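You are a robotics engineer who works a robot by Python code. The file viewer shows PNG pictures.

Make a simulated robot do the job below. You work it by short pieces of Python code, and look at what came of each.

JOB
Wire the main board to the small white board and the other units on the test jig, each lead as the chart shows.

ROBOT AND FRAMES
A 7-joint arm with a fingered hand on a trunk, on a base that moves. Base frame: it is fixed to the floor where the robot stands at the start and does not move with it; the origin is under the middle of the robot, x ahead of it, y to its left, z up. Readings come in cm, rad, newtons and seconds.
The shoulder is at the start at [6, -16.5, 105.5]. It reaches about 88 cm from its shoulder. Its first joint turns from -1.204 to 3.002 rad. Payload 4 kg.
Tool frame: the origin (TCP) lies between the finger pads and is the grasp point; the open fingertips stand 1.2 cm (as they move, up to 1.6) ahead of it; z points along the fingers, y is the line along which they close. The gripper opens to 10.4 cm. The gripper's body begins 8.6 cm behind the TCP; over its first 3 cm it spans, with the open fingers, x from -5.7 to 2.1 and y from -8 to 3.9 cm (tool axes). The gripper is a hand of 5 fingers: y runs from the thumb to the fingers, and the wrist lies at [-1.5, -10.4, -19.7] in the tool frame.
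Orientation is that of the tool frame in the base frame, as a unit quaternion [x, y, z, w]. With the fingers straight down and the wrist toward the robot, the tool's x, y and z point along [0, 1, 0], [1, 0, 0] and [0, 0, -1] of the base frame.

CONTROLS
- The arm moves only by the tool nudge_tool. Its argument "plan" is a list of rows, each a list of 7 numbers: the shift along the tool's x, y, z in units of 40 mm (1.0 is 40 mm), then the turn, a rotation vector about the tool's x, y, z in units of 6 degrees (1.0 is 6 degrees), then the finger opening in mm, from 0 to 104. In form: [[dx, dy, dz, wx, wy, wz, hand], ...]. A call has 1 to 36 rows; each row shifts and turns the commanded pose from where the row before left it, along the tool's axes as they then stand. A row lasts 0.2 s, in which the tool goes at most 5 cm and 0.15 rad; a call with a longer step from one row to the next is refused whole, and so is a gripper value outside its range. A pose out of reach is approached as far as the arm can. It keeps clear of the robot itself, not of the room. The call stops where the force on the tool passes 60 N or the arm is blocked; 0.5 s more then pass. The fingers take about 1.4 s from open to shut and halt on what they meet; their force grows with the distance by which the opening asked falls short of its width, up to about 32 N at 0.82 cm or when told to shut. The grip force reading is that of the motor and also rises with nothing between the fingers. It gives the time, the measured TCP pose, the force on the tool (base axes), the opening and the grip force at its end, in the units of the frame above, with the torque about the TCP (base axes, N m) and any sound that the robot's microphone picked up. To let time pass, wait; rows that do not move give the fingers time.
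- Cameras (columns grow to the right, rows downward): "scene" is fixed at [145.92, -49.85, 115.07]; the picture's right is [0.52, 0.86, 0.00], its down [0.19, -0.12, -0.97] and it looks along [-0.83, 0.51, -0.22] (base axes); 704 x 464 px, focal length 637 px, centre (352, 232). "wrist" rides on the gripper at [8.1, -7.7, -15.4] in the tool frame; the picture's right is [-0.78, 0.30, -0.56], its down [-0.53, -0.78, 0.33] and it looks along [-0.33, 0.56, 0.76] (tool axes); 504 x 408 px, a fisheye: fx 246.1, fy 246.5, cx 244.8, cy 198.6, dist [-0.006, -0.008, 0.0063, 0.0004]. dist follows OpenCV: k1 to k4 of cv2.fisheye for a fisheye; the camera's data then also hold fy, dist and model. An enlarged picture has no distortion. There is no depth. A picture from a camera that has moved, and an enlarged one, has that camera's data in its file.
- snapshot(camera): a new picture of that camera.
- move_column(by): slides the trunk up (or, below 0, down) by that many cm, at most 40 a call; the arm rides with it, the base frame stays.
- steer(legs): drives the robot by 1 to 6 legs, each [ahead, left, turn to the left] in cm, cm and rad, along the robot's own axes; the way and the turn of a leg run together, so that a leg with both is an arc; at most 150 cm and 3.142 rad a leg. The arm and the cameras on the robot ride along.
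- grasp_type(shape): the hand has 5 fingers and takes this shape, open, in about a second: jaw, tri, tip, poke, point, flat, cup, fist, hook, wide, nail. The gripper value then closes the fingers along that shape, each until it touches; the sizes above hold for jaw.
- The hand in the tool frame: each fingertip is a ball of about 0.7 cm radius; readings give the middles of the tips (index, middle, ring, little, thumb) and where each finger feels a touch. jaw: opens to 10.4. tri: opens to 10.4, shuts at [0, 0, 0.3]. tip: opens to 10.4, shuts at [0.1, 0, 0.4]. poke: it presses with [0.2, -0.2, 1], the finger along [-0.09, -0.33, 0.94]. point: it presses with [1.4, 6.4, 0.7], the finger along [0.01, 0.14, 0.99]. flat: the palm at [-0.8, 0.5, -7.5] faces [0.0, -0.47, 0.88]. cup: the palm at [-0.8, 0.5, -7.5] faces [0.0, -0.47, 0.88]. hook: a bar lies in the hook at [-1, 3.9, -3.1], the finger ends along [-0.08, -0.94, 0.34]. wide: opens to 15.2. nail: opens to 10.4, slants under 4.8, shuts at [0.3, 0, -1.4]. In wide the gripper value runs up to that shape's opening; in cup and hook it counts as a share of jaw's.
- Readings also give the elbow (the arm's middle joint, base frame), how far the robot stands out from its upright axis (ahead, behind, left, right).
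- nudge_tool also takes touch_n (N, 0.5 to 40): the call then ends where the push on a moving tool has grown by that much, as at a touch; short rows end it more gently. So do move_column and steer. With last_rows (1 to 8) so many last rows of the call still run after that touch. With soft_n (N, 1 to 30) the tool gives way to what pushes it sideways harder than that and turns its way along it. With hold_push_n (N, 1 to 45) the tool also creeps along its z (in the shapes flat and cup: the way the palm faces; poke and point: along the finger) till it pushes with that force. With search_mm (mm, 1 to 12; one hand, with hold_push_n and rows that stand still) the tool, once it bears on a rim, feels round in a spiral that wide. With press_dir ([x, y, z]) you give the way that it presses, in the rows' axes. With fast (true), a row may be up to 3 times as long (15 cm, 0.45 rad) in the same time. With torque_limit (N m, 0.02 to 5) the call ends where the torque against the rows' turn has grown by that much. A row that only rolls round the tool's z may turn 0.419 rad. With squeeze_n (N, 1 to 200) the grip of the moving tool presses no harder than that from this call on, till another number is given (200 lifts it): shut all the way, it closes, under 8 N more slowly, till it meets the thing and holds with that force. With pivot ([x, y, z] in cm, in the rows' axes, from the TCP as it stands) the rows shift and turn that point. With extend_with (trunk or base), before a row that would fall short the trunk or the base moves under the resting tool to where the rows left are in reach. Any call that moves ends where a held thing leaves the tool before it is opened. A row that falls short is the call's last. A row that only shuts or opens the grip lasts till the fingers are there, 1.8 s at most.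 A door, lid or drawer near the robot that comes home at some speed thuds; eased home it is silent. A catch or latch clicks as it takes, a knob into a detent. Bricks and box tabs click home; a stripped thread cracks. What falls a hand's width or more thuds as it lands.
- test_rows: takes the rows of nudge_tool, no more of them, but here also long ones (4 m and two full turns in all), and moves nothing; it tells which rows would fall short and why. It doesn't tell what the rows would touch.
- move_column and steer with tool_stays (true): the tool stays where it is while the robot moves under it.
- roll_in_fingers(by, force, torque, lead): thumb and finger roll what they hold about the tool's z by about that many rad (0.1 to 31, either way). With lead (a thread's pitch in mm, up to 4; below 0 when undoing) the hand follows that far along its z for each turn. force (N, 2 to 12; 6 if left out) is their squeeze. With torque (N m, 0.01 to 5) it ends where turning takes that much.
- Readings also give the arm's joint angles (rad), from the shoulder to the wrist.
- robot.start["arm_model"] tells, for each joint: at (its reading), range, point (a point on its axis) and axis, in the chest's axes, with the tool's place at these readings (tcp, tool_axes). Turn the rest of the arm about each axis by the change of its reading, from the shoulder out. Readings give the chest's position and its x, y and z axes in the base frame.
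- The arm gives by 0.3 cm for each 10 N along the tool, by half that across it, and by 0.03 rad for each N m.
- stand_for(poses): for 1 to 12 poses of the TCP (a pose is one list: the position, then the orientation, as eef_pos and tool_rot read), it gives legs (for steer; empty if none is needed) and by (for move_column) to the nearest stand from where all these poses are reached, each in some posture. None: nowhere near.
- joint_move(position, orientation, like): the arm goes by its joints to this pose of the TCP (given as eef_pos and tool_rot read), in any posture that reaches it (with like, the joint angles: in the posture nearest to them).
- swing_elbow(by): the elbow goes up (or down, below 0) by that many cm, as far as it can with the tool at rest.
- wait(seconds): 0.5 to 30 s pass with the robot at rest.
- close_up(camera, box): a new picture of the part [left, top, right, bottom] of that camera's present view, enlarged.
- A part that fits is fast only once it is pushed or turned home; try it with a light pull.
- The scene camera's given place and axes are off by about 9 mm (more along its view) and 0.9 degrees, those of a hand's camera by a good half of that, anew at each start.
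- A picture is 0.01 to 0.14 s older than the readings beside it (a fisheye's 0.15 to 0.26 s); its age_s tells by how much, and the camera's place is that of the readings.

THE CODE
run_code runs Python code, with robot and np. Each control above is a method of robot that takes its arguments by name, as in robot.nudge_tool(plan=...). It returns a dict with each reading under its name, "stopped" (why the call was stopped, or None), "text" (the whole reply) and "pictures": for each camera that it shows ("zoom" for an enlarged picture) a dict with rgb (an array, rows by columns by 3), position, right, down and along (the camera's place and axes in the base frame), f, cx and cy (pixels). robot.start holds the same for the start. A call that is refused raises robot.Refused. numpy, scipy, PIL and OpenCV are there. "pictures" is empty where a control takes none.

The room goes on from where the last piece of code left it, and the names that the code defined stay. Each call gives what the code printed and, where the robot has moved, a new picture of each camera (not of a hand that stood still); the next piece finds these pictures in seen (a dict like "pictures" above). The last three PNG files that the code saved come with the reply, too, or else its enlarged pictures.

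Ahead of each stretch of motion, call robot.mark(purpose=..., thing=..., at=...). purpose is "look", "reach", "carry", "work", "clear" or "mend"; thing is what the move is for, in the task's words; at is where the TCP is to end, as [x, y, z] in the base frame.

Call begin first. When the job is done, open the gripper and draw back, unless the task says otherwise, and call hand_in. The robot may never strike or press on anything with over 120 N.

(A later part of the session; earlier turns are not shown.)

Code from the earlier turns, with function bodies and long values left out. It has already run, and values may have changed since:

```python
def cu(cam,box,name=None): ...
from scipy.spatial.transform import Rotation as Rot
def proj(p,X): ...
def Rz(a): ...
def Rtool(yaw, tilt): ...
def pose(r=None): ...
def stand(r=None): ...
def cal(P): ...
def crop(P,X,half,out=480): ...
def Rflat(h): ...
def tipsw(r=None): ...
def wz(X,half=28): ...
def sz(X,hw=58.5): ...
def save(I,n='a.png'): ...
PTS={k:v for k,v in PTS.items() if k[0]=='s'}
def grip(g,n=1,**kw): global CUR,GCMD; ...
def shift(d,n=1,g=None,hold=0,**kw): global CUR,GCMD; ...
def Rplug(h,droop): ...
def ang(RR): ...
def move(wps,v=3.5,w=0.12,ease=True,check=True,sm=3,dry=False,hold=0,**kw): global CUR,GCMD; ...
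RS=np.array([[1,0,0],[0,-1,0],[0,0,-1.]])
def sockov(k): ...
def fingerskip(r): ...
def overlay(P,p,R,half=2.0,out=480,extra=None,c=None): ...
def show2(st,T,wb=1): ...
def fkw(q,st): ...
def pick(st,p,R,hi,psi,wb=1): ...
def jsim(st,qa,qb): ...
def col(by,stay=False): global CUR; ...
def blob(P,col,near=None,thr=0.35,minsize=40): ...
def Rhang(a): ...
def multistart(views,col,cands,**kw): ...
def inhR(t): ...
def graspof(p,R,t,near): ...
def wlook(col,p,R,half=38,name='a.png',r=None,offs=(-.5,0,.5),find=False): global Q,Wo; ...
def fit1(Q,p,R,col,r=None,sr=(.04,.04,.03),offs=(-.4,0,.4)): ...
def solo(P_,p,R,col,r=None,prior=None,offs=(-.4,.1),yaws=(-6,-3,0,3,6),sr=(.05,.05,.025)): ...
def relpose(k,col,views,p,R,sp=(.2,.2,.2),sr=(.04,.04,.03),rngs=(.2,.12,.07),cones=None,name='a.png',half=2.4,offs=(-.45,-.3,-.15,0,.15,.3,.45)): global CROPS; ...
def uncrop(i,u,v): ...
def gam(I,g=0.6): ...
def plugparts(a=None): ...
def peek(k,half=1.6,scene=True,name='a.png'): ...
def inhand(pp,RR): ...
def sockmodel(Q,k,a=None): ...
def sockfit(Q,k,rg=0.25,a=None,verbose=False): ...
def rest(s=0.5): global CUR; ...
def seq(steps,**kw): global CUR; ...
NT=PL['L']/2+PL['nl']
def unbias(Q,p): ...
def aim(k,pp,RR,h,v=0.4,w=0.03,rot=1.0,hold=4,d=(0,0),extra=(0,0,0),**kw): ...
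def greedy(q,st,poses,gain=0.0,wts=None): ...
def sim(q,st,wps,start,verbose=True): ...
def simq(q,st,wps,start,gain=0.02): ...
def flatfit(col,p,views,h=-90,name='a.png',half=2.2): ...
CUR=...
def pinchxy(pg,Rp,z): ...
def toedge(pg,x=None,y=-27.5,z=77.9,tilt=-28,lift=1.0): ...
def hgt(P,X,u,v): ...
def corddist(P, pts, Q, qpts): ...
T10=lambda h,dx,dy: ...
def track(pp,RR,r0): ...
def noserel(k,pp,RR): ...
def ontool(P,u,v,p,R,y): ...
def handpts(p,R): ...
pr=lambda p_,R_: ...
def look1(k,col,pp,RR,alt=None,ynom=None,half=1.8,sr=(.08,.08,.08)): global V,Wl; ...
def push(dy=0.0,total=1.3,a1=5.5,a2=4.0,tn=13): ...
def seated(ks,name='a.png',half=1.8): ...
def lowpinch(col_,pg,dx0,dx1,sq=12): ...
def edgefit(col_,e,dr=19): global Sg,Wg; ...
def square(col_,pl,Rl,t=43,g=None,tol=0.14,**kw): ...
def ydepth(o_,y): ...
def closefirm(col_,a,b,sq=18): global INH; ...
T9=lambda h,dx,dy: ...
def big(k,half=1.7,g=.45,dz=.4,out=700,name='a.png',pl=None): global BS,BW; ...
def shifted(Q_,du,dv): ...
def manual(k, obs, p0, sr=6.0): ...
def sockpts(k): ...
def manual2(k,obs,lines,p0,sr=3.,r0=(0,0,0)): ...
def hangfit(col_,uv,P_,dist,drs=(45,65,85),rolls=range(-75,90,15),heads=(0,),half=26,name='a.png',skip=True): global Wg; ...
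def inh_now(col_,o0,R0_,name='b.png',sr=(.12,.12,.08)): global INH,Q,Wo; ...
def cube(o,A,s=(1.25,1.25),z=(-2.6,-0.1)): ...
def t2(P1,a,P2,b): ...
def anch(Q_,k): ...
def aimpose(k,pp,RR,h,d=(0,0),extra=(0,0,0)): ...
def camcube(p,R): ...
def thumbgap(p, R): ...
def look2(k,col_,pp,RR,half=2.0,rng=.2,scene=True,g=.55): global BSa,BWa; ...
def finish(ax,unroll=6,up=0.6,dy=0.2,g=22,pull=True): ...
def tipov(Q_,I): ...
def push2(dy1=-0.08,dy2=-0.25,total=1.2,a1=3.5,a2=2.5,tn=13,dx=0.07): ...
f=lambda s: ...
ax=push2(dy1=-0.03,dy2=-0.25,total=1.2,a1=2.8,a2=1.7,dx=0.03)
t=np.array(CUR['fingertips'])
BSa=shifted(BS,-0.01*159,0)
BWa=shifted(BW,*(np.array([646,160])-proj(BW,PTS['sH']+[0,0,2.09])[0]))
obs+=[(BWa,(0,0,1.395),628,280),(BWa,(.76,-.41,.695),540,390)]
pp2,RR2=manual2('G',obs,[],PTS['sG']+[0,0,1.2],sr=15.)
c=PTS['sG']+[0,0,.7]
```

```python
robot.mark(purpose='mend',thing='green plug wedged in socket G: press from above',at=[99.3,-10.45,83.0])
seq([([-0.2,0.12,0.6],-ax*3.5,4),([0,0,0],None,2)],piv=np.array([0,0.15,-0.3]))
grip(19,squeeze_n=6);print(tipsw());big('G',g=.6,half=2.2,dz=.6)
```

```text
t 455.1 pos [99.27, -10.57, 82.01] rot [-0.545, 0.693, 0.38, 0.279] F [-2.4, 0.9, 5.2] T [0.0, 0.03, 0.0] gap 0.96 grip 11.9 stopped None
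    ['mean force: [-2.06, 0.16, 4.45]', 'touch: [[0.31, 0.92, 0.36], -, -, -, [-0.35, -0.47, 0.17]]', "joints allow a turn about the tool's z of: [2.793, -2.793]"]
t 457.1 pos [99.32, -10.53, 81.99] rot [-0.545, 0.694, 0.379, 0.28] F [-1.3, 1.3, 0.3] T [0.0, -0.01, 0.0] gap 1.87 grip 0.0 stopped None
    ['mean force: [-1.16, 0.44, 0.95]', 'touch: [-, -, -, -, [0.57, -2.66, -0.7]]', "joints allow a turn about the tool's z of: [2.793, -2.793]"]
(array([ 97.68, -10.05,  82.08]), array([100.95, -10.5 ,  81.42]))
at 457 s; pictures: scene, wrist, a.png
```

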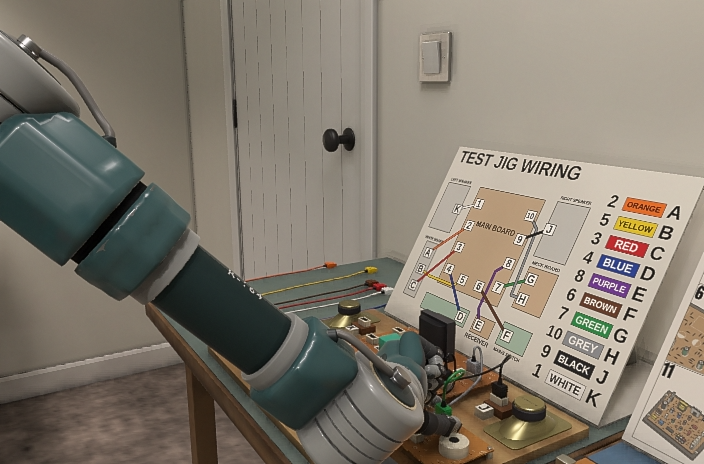

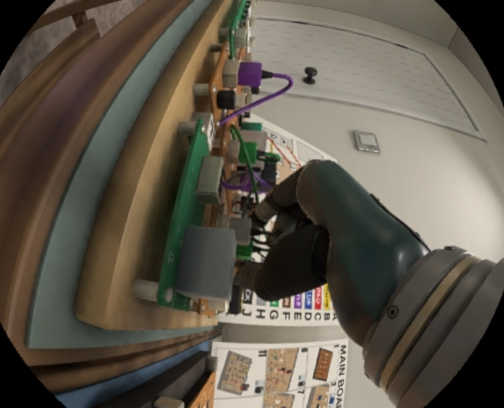

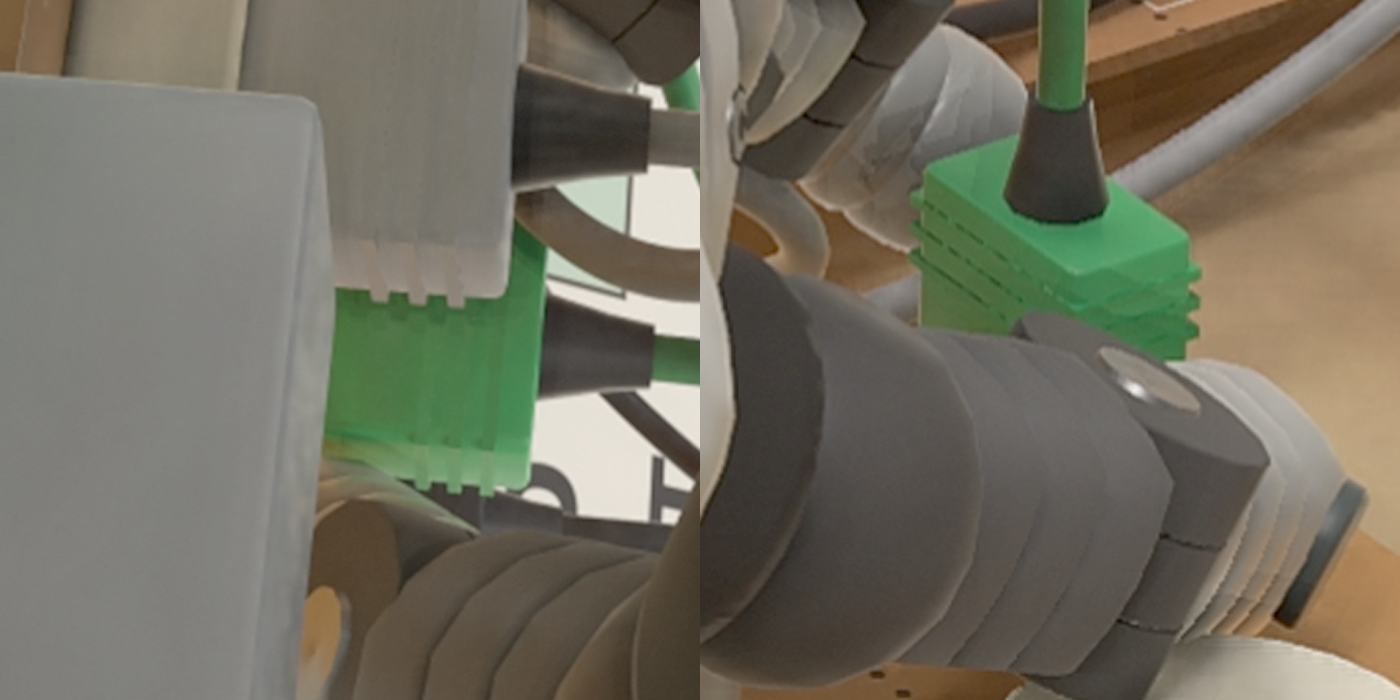

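```python
print('seated boot top',proj(BS,PTS['sG']+[0,0,2.09]),'tail',proj(BS,PTS['sG']+[0,0,1.39]))
p,R=pose();R2=Rot.from_rotvec(np.radians([2,-4.5,0])).as_matrix()@R
mid=np.array([0.05,-0.05,0.33]);tgt=PTS['sG']+[0,-0.03,2.5]
move([(p+[0,0,0.9],R,19),(tgt-R2@mid,R2,17),(tgt-R2@mid,R2,5)],v=0.45,w=0.04,ease=False,check=False,hold=3)
print(tipsw());big('G',g=.6,half=2.2,dz=1.4)
```

```text
seated boot top [[356.66 133.93]] tail [[353.52 235.72]]
t 459.1 pos [99.16, -10.48, 83.7] rot [-0.555, 0.676, 0.368, 0.317] F [0.2, -0.5, 1.0] T [-0.01, -0.01, -0.01] gap 0.67 grip 2.9 stopped None
    ['mean force: [0.48, 0.42, 0.93]', 'touch: [-, -, -, -, [0.53, -0.95, 0.69]]', "joints allow a turn about the tool's z of: [2.793, -2.793]"]
(array([ 98.49, -10.26,  83.56]), array([ 99.98, -10.39,  83.48]))
at 459 s; pictures: scene, wrist, a.png
```

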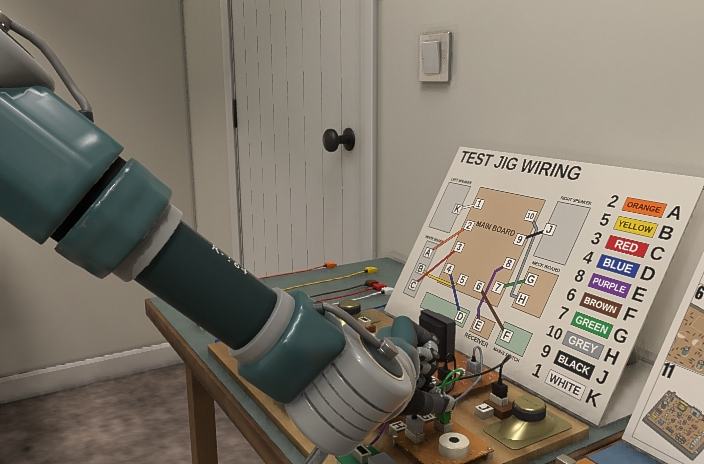

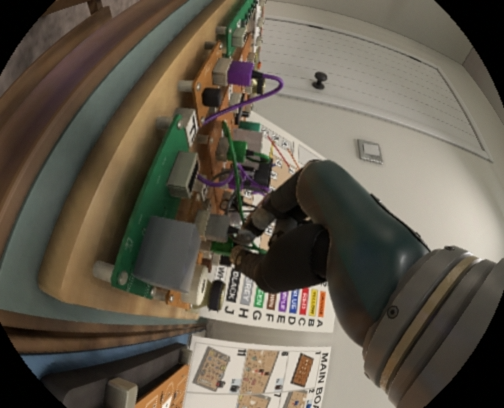

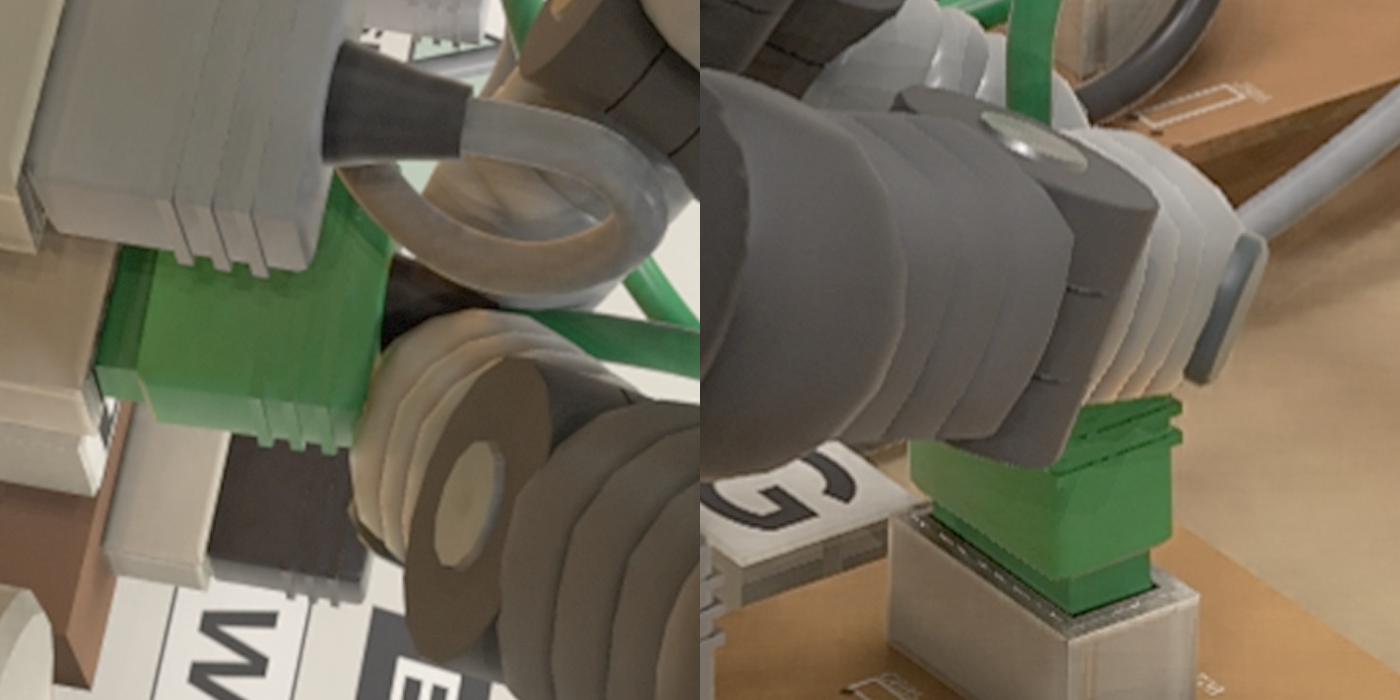

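```python
robot.mark(purpose='work',thing='green lead, second plug home in socket G',at=[99.2,-10.6,83.0])
seq([([0.03,-0.16,-1.0],np.array([0,2.5,0]),7),([0,0,0],None,3)],piv=np.array([0,0.15,-0.2]),touch_n=14)
if CUR['stopped']:rest()
print(tipsw());big('G',g=.6,half=2.2,dz=1.0)
```

```text
t 461.6 pos [99.26, -10.77, 83.21] rot [-0.544, 0.681, 0.383, 0.304] F [1.3, -0.1, 11.3] T [0.05, 0.02, 0.0] gap 0.25 grip 0.8 stopped None
    ['mean force: [0.67, 0.71, 11.42]', 'touch: [[0.44, 0.75, 0.64], -, -, -, [0.25, -0.77, 0.44]]', "joints allow a turn about the tool's z of: [2.793, -2.793]", 'heard: snap']
(array([ 98.42, -10.43,  83.16]), array([ 99.93, -10.45,  83.34]))
at 462 s; pictures: scene, wrist, a.png
```

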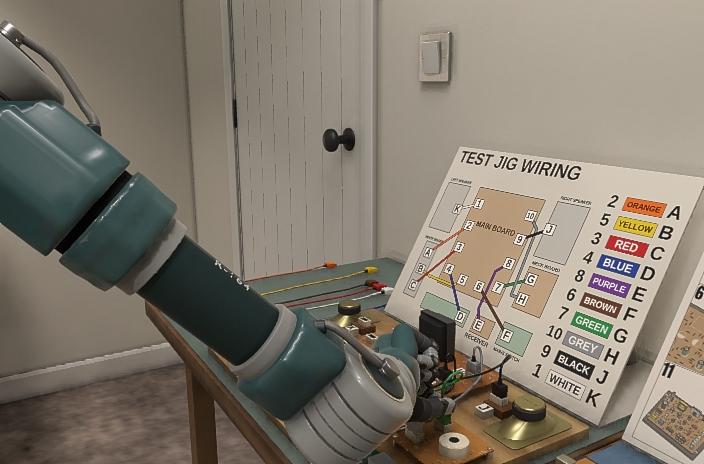

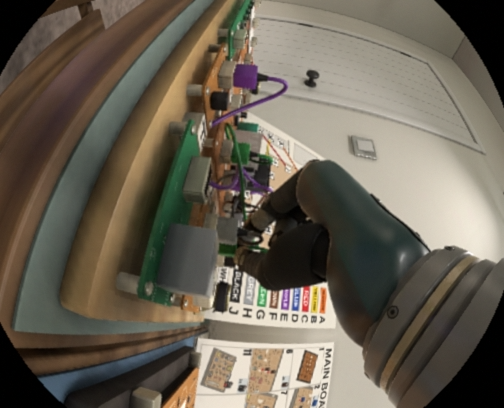

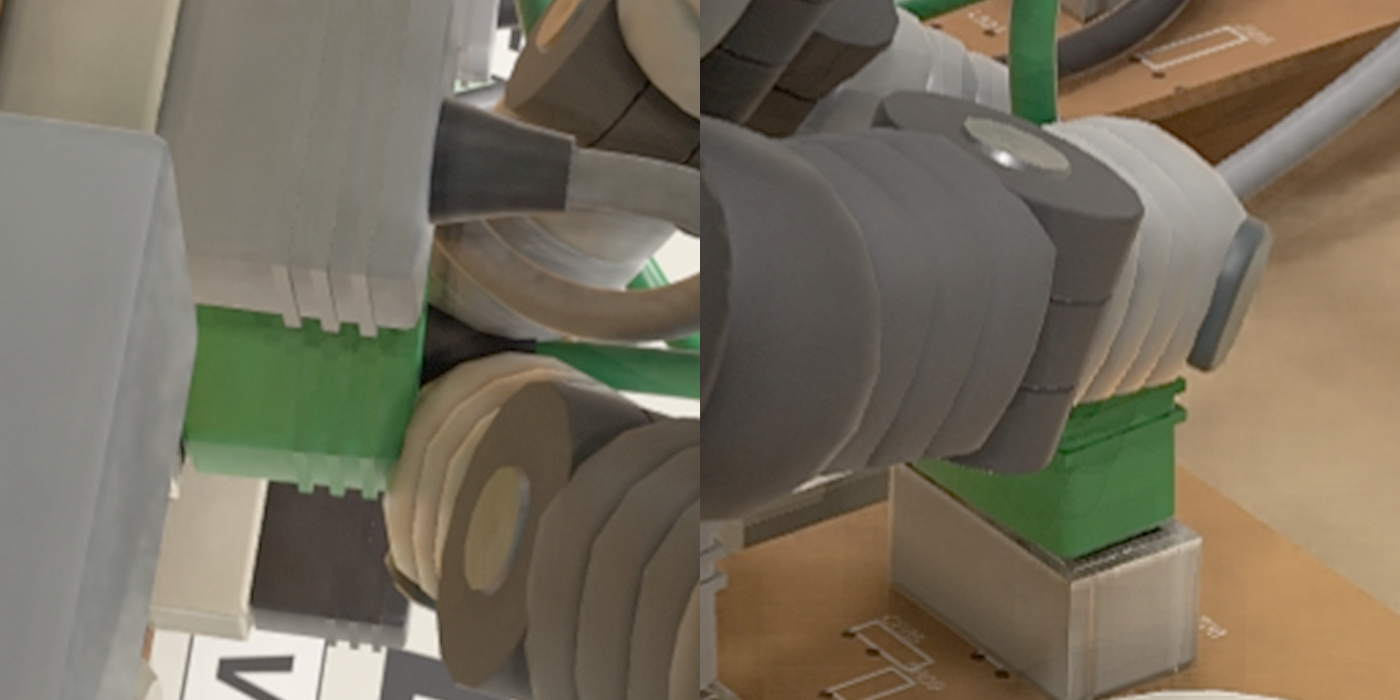

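```python
robot.mark(purpose='clear',thing='green plug in socket G',at=[99.5,-12.5,97])
p,R=pose();R2=Rot.from_rotvec(np.radians([0,-2.5,0])).as_matrix()@R
move([(p+[0,0.05,0.6],R2,10),(p+[0.1,-0.3,1.6],R2,20),(p+[0.3,-2.0,4.2],Rtool(178,54),20)],v=0.7,w=0.05,ease=False,check=False)
col(10);seated(['7','G','H','8'],name='a.png');cu('scene',[280,320,540,464],'b.png')
```

```text
t 463.6 pos [99.5, -12.85, 86.72] rot [-0.622, 0.641, 0.312, 0.324] F [-0.2, -0.5, 0.3] T [0.0, -0.01, -0.02] gap 2.07 grip 0.1 stopped None
    ["joints allow a turn about the tool's z of: [2.793, -2.793]"]
t 465.6 pos [99.63, -12.69, 96.61] rot [-0.622, 0.641, 0.311, 0.325] F [0.8, -0.7, 0.1] T [0.01, 0.0, -0.03] gap 2.07 grip 0.1 stopped None
   q [0.794, 1.648, -1.435, 1.442, 0.024, 0.815, 0.002] elbow [100.96, -52.9, 128.1] chest [50.67, -58.87, 127.65]
at 466 s; pictures: scene, wrist, a.png, b.png
```

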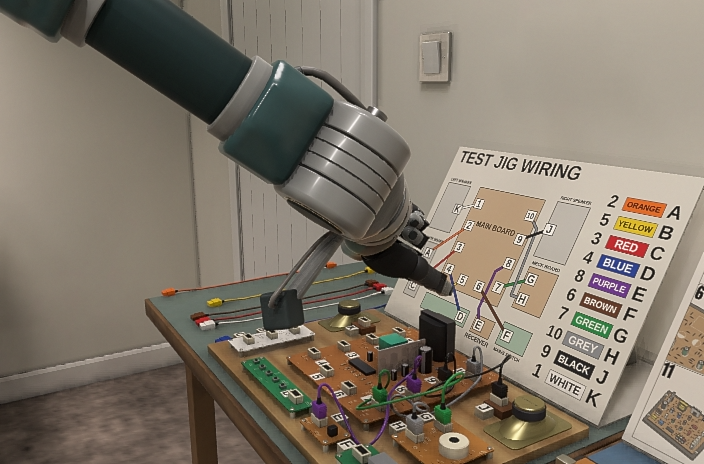

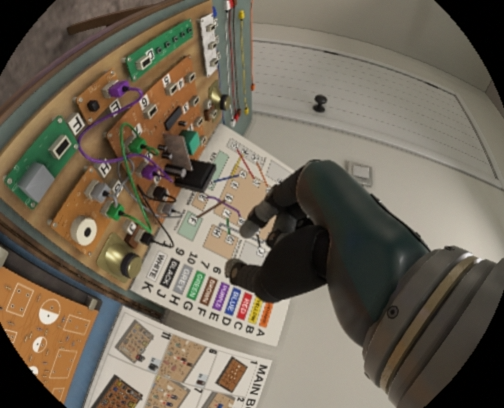

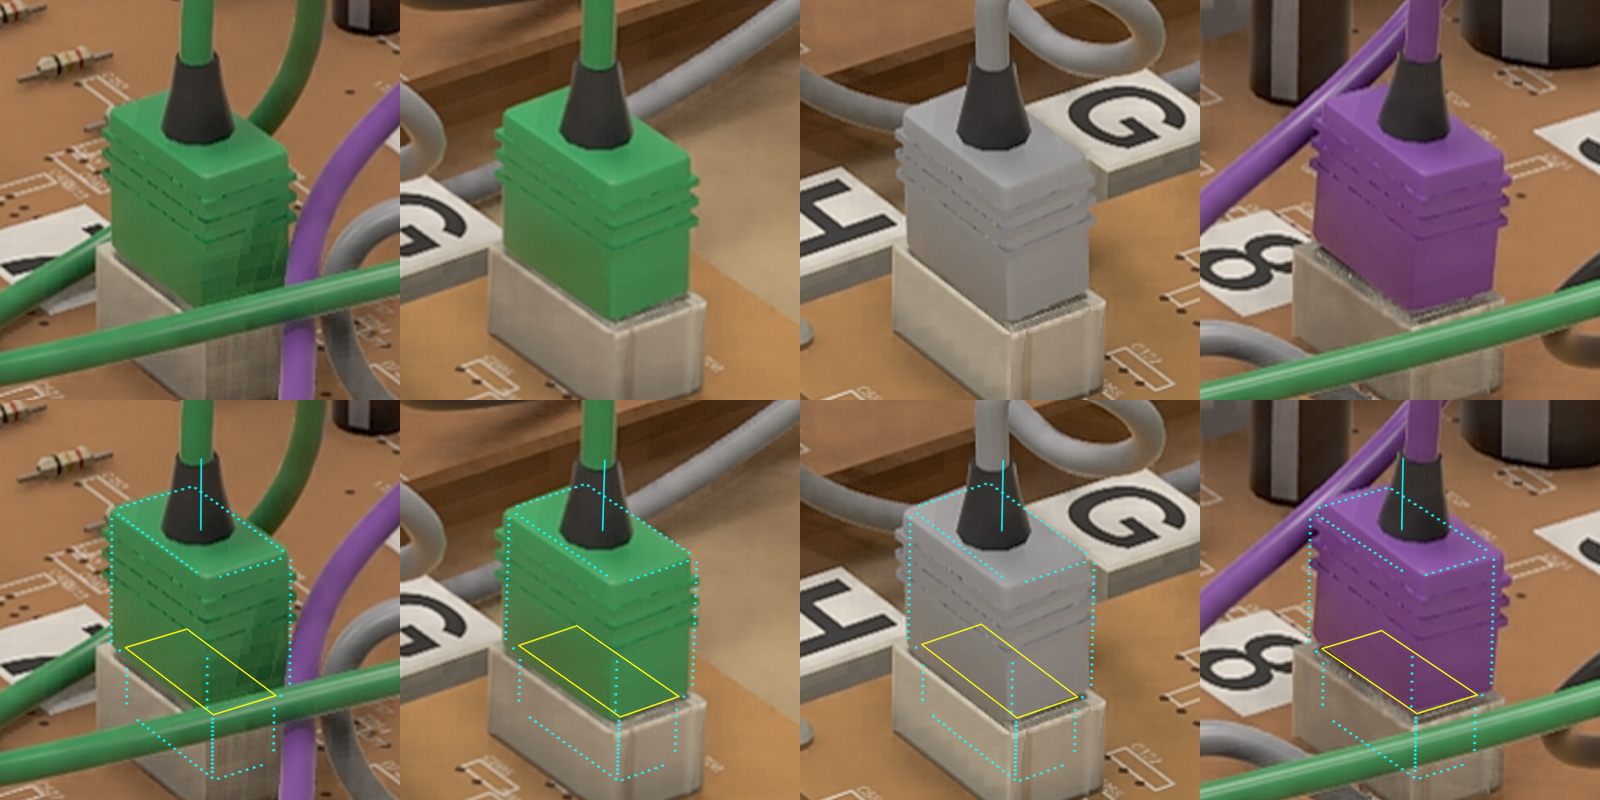

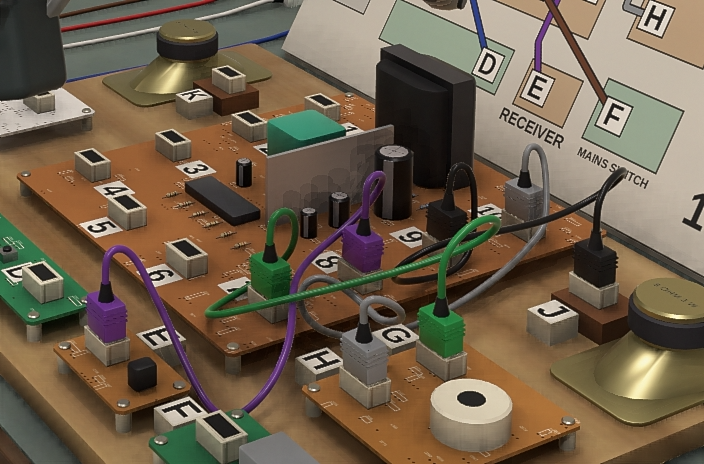

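```python
Sg=cal(sz(np.array([55,-20.4,78.4])));ims=[]
for c_,g_ in (('white',(54.6,-20.4)),('red',(52.7,-20.4)),('blue',(61.5,-20.4)),('brown',(49.93,-20.3))):
    R=Rflat(-90);p=np.array([*g_,78.45]);pr=lambda a,b:[(a[2]-78.45)/0.02,b[2,2]/0.02,b[2,0]/0.02]
    a,b=multistart([Sg],c_,[(p+[dx,dy,0],R) for dx in(-.3,0,.3) for dy in(-.2,.2)],sp=(.6,.6,.6),sr=(.1,.1,.1),prior=pr);print(c_,a,ang(b));ims.append(overlay(Sg,a,b,2.5,400))
save(np.hstack(ims));save(Sg['rgb'],'b.png')
```

```text
best inliers 111
white [ 54.4  -20.26  78.45] droop 0.7 head -1.4 roll -0.7
best inliers 46
red [ 52.53 -20.34  78.45] droop 1.6 head 0.0 roll -1.0
best inliers 46
blue [ 61.77 -20.28  78.45] droop 1.6 head 2.3 roll -0.0
best inliers 90
brown [ 50.06 -20.33  78.45] droop 0.8 head -0.4 roll -0.2
at 466 s; pictures: a.png, b.png
```

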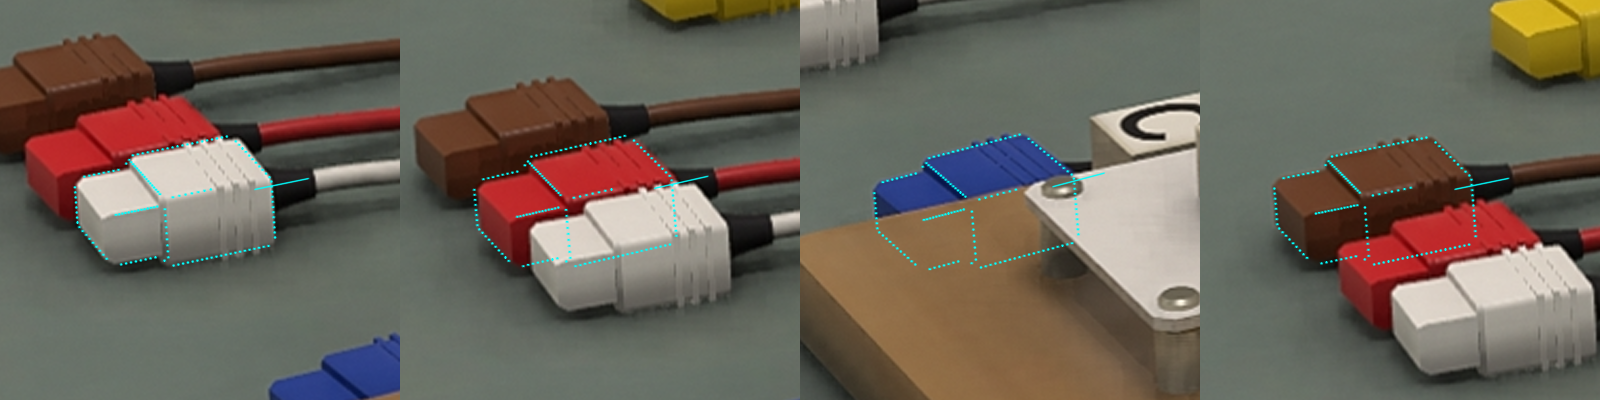

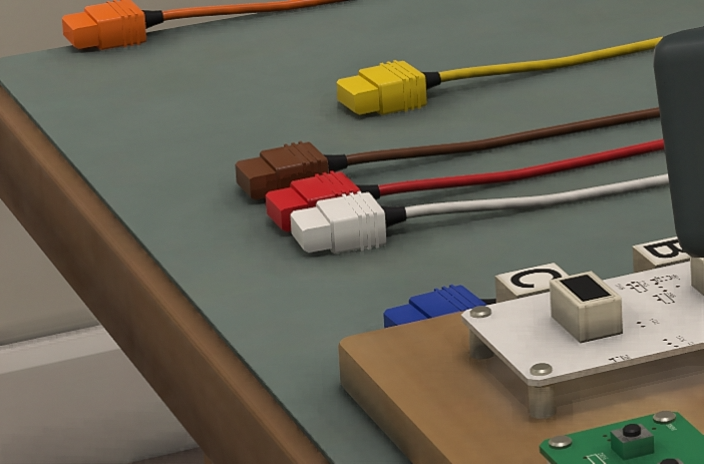

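```python
pg=np.array([54.4,-20.26,78.45]);Rp=Rtool(180,-37);hv=pinchxy(pg+[0.2,0.1,0],Rp,80.9)
wps=[([90,-17,101],Rtool(180,33),14),([72,-17,100],Rtool(180,-2),8),([56.5,-20,90],Rtool(180,-32),3),([hv[0],hv[1],84.5],Rp,1),(hv,Rp,1)]
q,m,dq,Q_=simq(CUR['joint angles'],stand(),wps,pose());print(q.round(2),m,dq)
robot.mark(purpose='reach',thing='white lead, front plug',at=[float(x) for x in pinchxy(pg,Rp,79.7)])
if m>0.1:
    move(wps,v=3.5,sm=4,hold=1,squeeze_n=5)
    print(CUR['joint angles'],tipsw())
    save(np.hstack([gam(crop(cal(f(pg)),pg+[0,0,.7],3,500)['rgb'],.7) for f in (wz,sz)]))
```

```text
[ 0.77  0.54 -1.23  1.24 -1.28  1.37  2.23] 0.5856846142762591 0.2861741273345826
t 470.3 pos [54.35, -19.84, 80.99] rot [0.672, -0.671, 0.222, 0.222] F [0.8, 0.1, -0.2] T [0.0, 0.03, 0.01] gap 0.0 grip 4.8 stopped None
    ["joints allow a turn about the tool's z of: [0.524, -1.047]"]
[0.782, 0.552, -1.248, 1.257, -1.265, 1.353, 2.231] (array([ 53.77, -20.17,  80.71]), array([ 54.8 , -19.98,  80.71]))
at 470 s; pictures: scene, wrist, a.png
```

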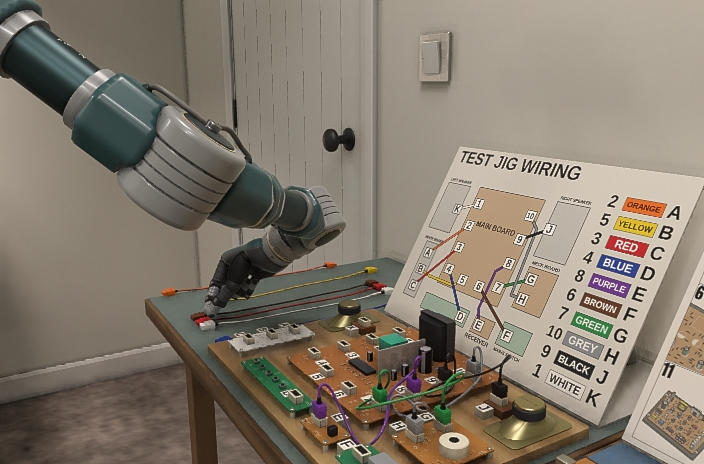

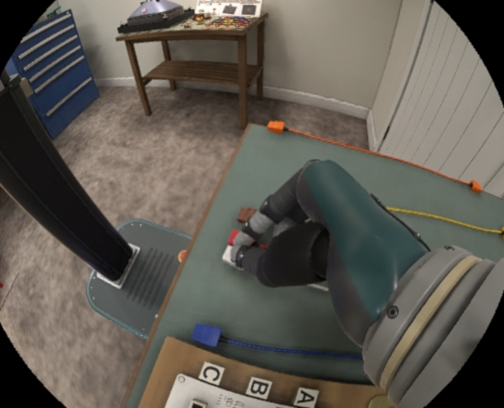

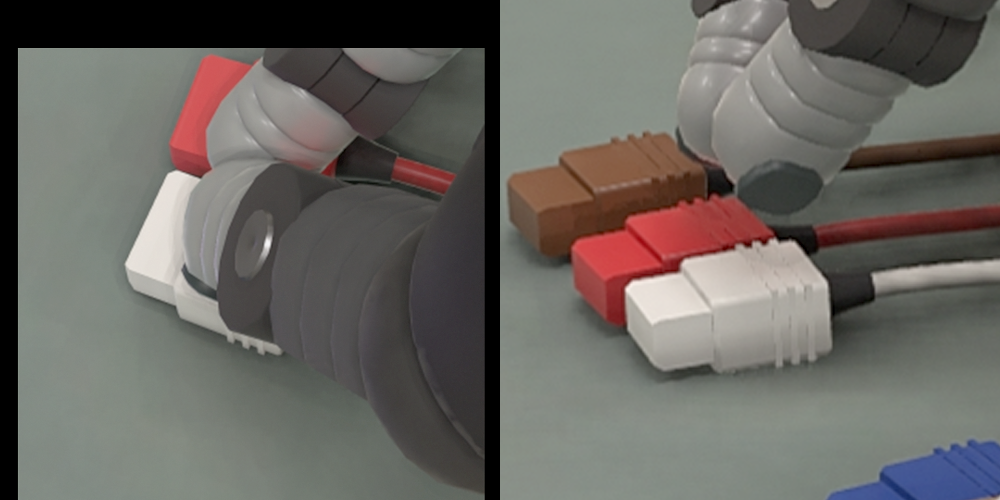

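```python
robot.mark(purpose='work',thing='white lead: slide the front plug out of the row',at=[55.2,-22.6,79.8])
seq([([0.3,-0.12,-0.6],None,2),([0,0,-0.7],None,4)],touch_n=2.0)
z0=pose()[0][2];print(tipsw())
if CUR['stopped']:
    seq([([0,0,-0.14],None,1),([0.6,-2.7,0],None,6),([0,0,0],None,2)])
    print(tipsw());pg=pg+[0.6,-2.7,0]
    save(np.hstack([gam(crop(cal(f(pg)),pg+[0,0,.4],3,500)['rgb'],.7) for f in (wz,sz)]))
```

```text
t 472.0 pos [54.84, -19.95, 80.13] rot [0.672, -0.671, 0.221, 0.223] F [-0.9, -0.6, 2.8] T [-0.05, 0.02, 0.03] gap 0.0 grip 5.0 stopped stopped in row 6: the force on the tool changed by as much as was asked; the commanded pose now lies on the row's line, as far along as the tool got
    ["joints allow a turn about the tool's z of: [0.524, -1.047]", "stopped in row 6: the force on the tool changed by as much as was asked; the commanded pose now lies on the row's line, as far along as the tool got"]
(array([ 54.33, -20.22,  79.85]), array([ 55.29, -20.09,  79.85]))
t 473.9 pos [55.43, -22.63, 79.91] rot [0.672, -0.671, 0.222, 0.222] F [-0.2, -0.4, 0.3] T [-0.01, 0.03, -0.03] gap 0.0 grip 5.0 stopped None
    ['mean force: [-0.07, 0.47, 0.2]', "joints allow a turn about the tool's z of: [0.524, -5.236]"]
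(array([ 54.92, -22.9 ,  79.63]), array([ 55.88, -22.77,  79.63]))
at 474 s; pictures: scene, wrist, a.png
```

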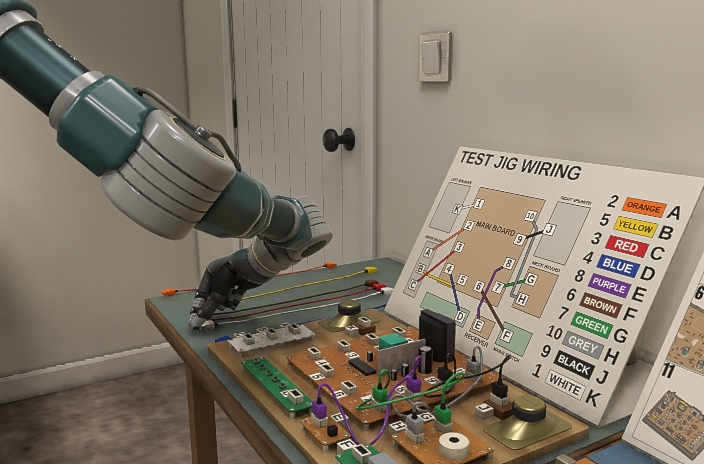

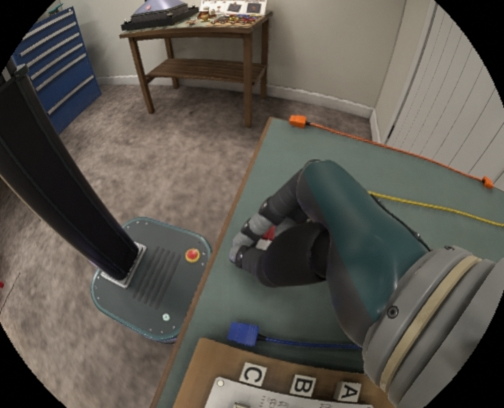

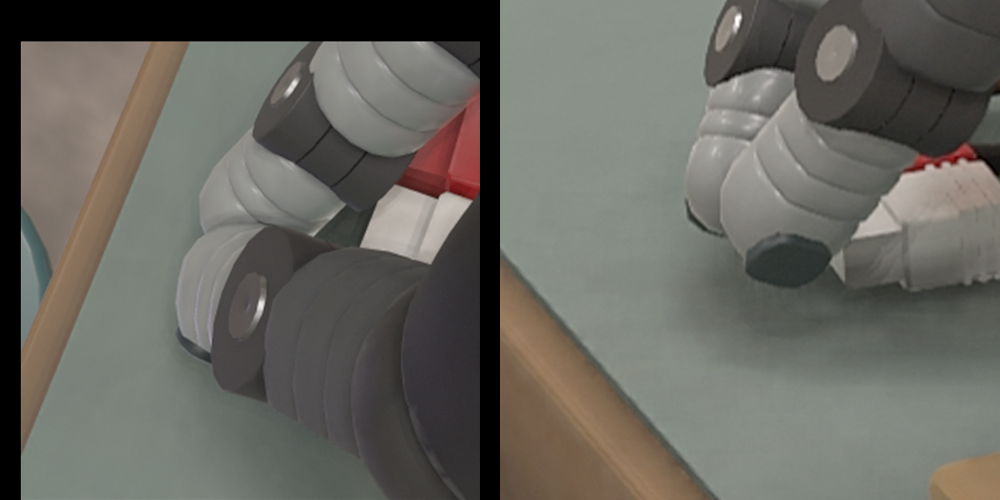

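```python
pg=np.array([54.4,-20.4,78.45]);Sg=cal(sz(pg));Wg=cal(wz(pg,34))
save(np.hstack([gam(crop(V_,pg,3,700)['rgb'],.8) for V_ in (Wg,Sg)]))
cands=[(pg+[dx,dy,dz],Rplug(-90+h,0)@Rz(np.radians(ro))) for dx in(-.2,.2) for dy in(-.3,0) for dz in (0,.2) for ro in(-25,0,25) for h in (0,)]
a,b=multistart([Sg,Wg],'white',cands,sp=(.6,.6,.6),sr=(.15,.15,.2),skip=fingerskip(CUR));print(a,ang(b));save(np.hstack([overlay(V_,a,b,2.5,500) for V_ in (Wg,Sg)]),'b.png')
```

```text
best inliers 95
[ 54.38 -20.35  78.43] droop -0.3 head -4.2 roll -3.0
at 474 s; pictures: a.png, b.png
```

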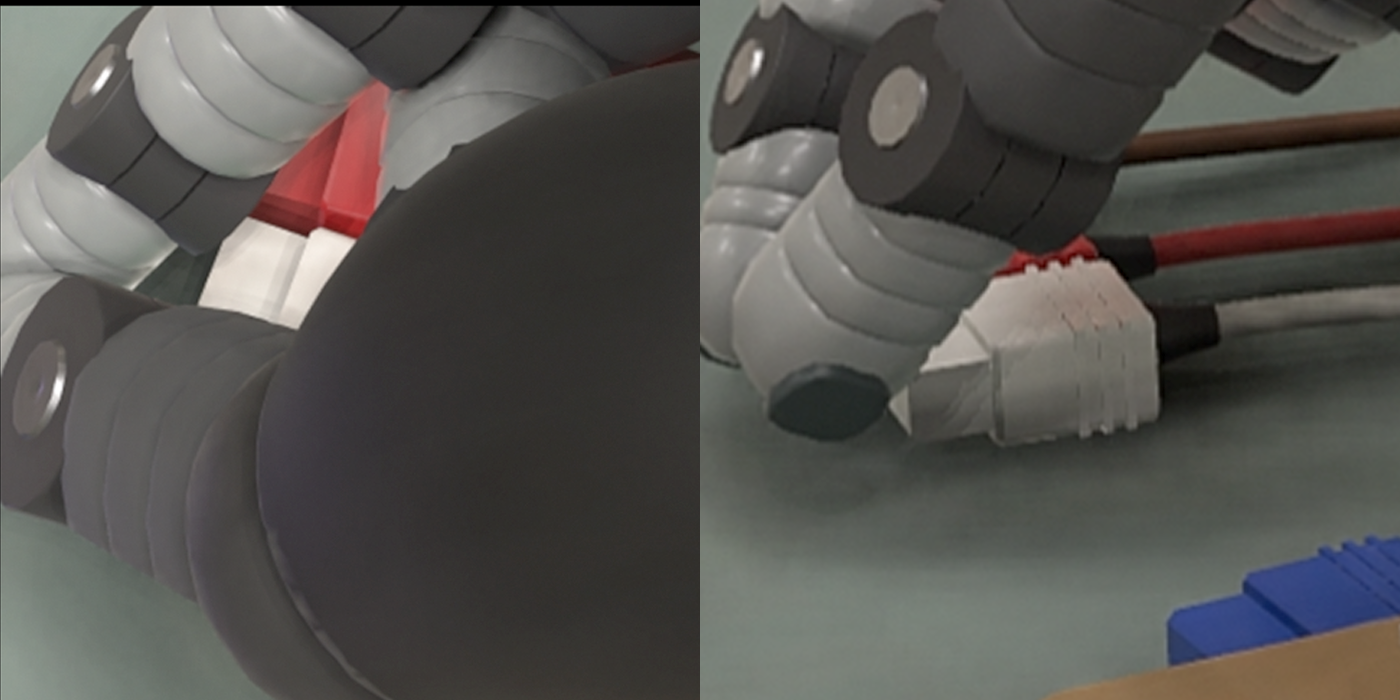

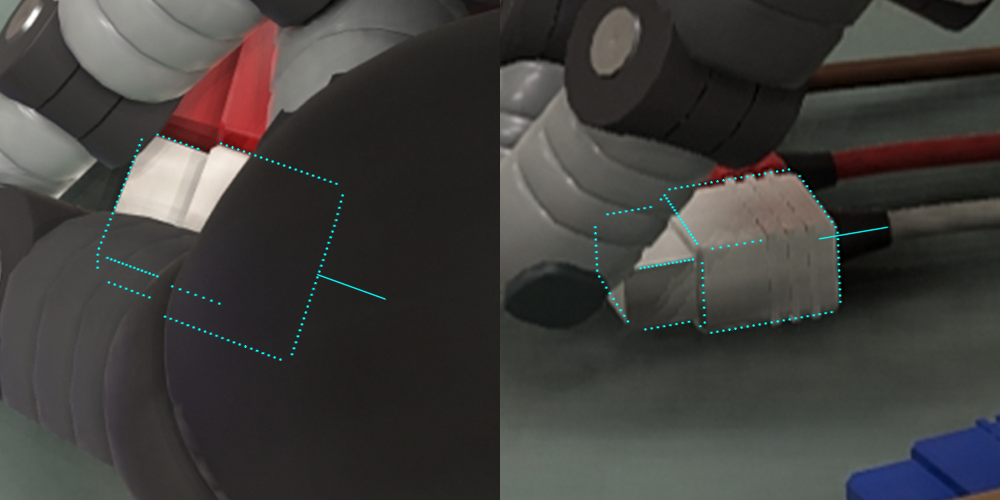

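```python
robot.mark(purpose='mend',thing='white lead, front plug: come in from the front',at=[54.35,-20.1,79.25])
pg=a.copy();p,R=pose()
move([([54.8,-23.1,79.7],R,16),([54.35,-23.1,79.3],R,20)],v=0.5,ease=False,check=False,hold=3,touch_n=3)
print(tipsw())
if not CUR['stopped']:
    i_,t_=tipsw();dy=pg[1]+0.05-(i_[1]+t_[1])/2;dx=pg[0]-(i_[0]+t_[0])/2
    seq([([dx,dy,0],None,6),([0,0,0],None,1)],touch_n=3);print(tipsw())
save(np.hstack([gam(crop(cal(f(pg)),pg+[0,0,.4],3.3,600)['rgb'],.7) for f in (wz,sz)]))
```

```text
t 475.3 pos [54.24, -23.21, 79.35] rot [0.672, -0.671, 0.222, 0.222] F [-1.1, 0.0, -0.3] T [-0.03, 0.01, -0.01] gap 1.97 grip 0.1 stopped None
    ['mean force: [0.28, 0.19, 0.06]', "joints allow a turn about the tool's z of: [0.524, -5.236]"]
(array([ 52.46, -23.53,  78.98]), array([ 56.12, -23.37,  79.18]))
t 477.5 pos [54.36, -20.13, 79.23] rot [0.672, -0.671, 0.222, 0.222] F [0.9, -1.3, 1.4] T [-0.03, -0.02, 0.02] gap 2.02 grip 0.1 stopped None
    ['touch: [-, -, -, -, [-0.59, -1.89, 1.06]]', "joints allow a turn about the tool's z of: [0.524, -1.047]"]
(array([ 52.58, -20.45,  78.86]), array([ 56.24, -20.29,  79.06]))
at 478 s; pictures: scene, wrist, a.png
```

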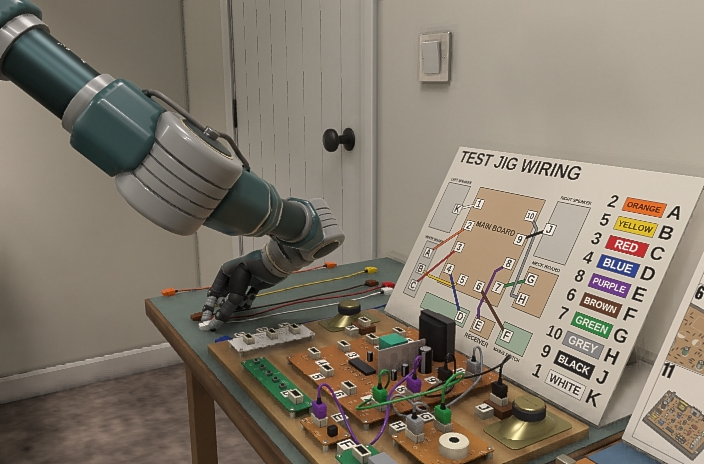

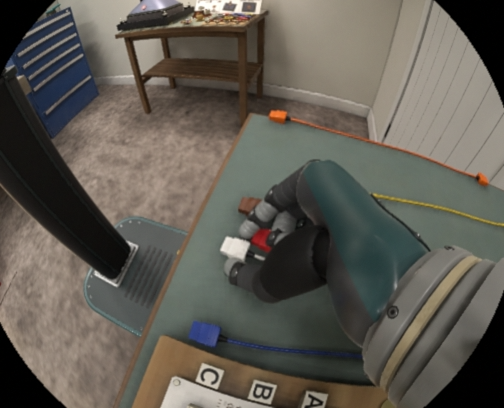

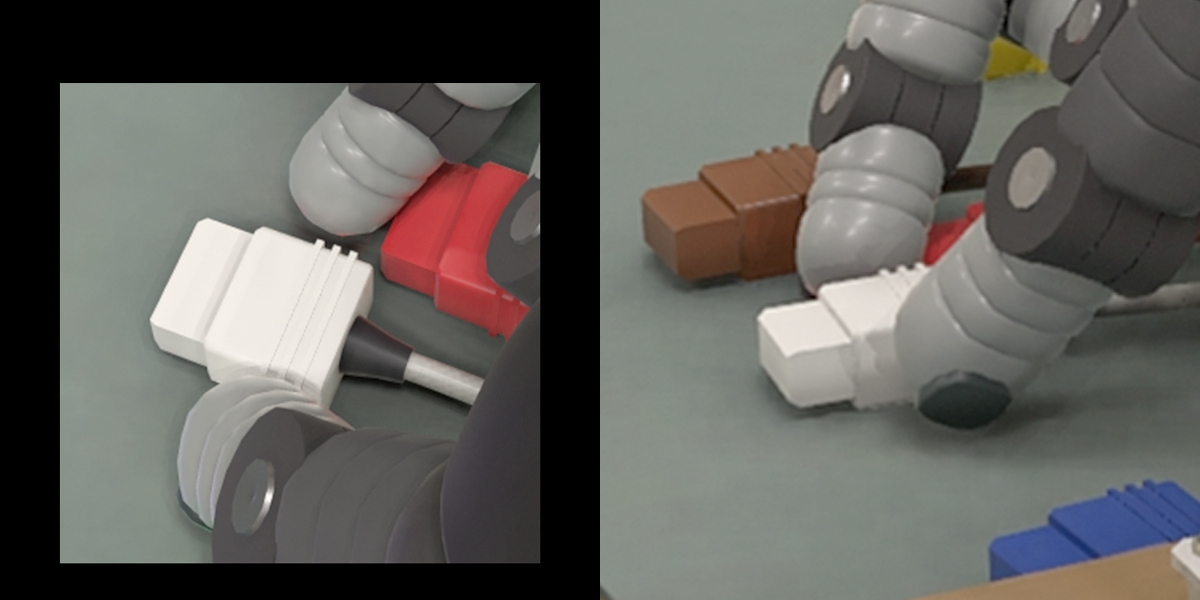

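```python
robot.mark(purpose='carry',thing='white lead, front plug to the table edge for a square grip',at=[55,-27.2,78.8])
shift([0,0.0,0.06],g=0,squeeze_n=9,hold=0);grip(0);print(CUR['fingertips'][0],CUR['fingertips'][4])
if CUR['finger_gap']>0.5:
    e,Re_=toedge(pg,x=55.0)
    print(CUR['fingertips'][0],CUR['fingertips'][4])
    save(np.hstack([gam(crop(cal(f(e)),e,3,500)['rgb'],.9) for f in (wz,sz)]))
```

```text
t 478.4 pos [54.37, -20.17, 79.24] rot [0.672, -0.671, 0.222, 0.222] F [1.1, -0.2, 1.2] T [-0.03, -0.01, -0.03] gap 1.1 grip 3.9 stopped None
    ['touch: [[0.12, 0.65, 0.37], -, -, -, [-0.12, -0.95, 0.41]]', "joints allow a turn about the tool's z of: [0.524, -1.047]"]
t 478.9 pos [54.31, -20.08, 79.19] rot [0.672, -0.671, 0.222, 0.222] F [0.0, 0.7, -0.1] T [0.01, -0.01, 0.0] gap 1.42 grip 3.8 stopped None
    ['mean force: [0.0, -0.11, 0.45]', 'touch: [[0.12, 0.66, 0.4], -, -, -, [0.03, -1.02, 0.42]]', "joints allow a turn about the tool's z of: [0.524, -1.047]"]
[0.03, 1.19, 0.43] [-0.01, -1.45, 0.28]
t 481.3 pos [54.88, -27.31, 78.93] rot [-0.685, 0.687, -0.17, -0.174] F [-1.0, 0.6, 1.0] T [0.0, -0.02, 0.01] gap 1.28 grip 4.2 stopped None
    ['mean force: [-0.23, 0.27, 0.19]', 'touch: [[0.17, 0.74, 0.36], -, -, -, [0.03, -0.93, 0.37]]', "joints allow a turn about the tool's z of: [0.524, -5.585]"]
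[0.03, 1.19, 0.43] [-0.01, -1.45, 0.28]
at 481 s; pictures: scene, wrist, a.png
```

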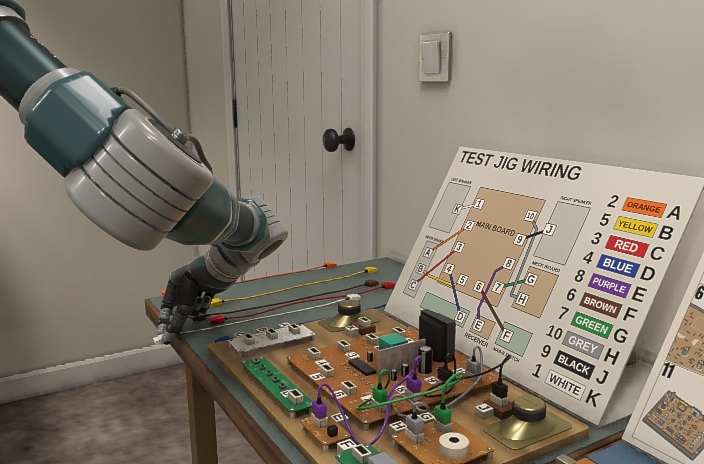

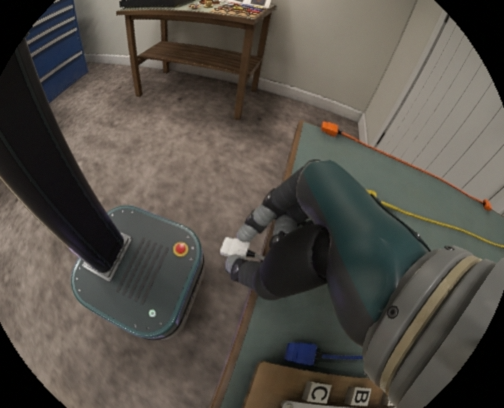

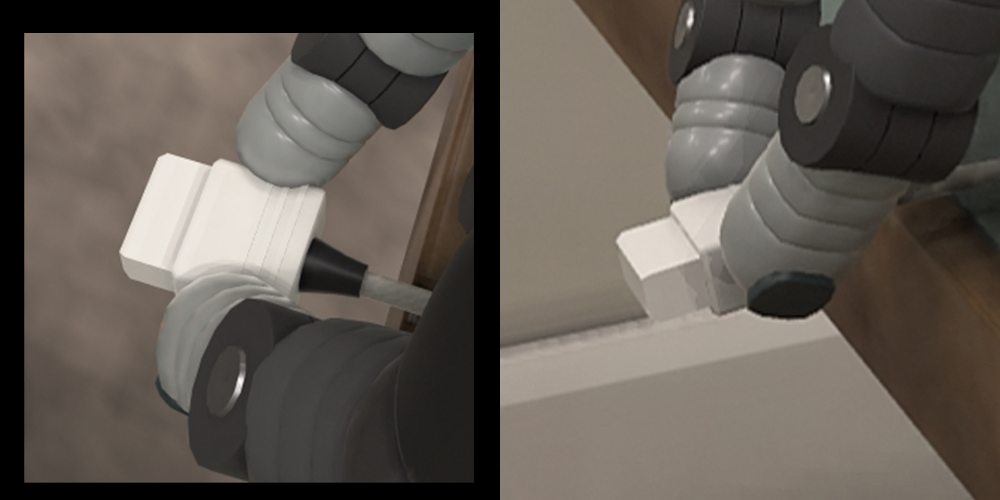

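```python
robot.mark(purpose='reach',thing='white lead, front plug (square grip)',at=[54.9,-27.4,77.8])
grip(26);rest()
pl,Rl=edgefit('white',e+[-0.1,0,-.45])
a,b,o_,Ri_=wlook('white',pl,Rl,offs=(-.2,.2),name='b.png')
```

```text
t 482.8 pos [54.91, -27.3, 78.93] rot [-0.684, 0.688, -0.171, -0.174] F [-0.6, -0.2, -0.6] T [-0.01, -0.01, 0.01] gap 2.38 grip 0.0 stopped None
    ['mean force: [0.16, -0.03, 0.01]', "joints allow a turn about the tool's z of: [0.524, -5.585]"]
t 483.3 pos [54.91, -27.3, 78.93] rot [-0.685, 0.687, -0.17, -0.173] F [0.2, 0.6, -0.3] T [-0.02, 0.04, 0.03] gap 2.42 grip 0.1 stopped None
    ['mean force: [-0.2, -0.02, 0.08]']
best inliers 141
[ 55.05 -27.44  77.45] droop 17.2 head -0.8 roll 0.8
best inliers 95
[ 55.08 -27.44  77.54] droop 16.5 head -0.4 roll -0.9 in tool [-0.45 -0.17  1.27] axes x [-0.01 -1.    0.01] z [0.71 0.01 0.7 ]
at 483 s; pictures: scene, wrist, a.png, b.png
```

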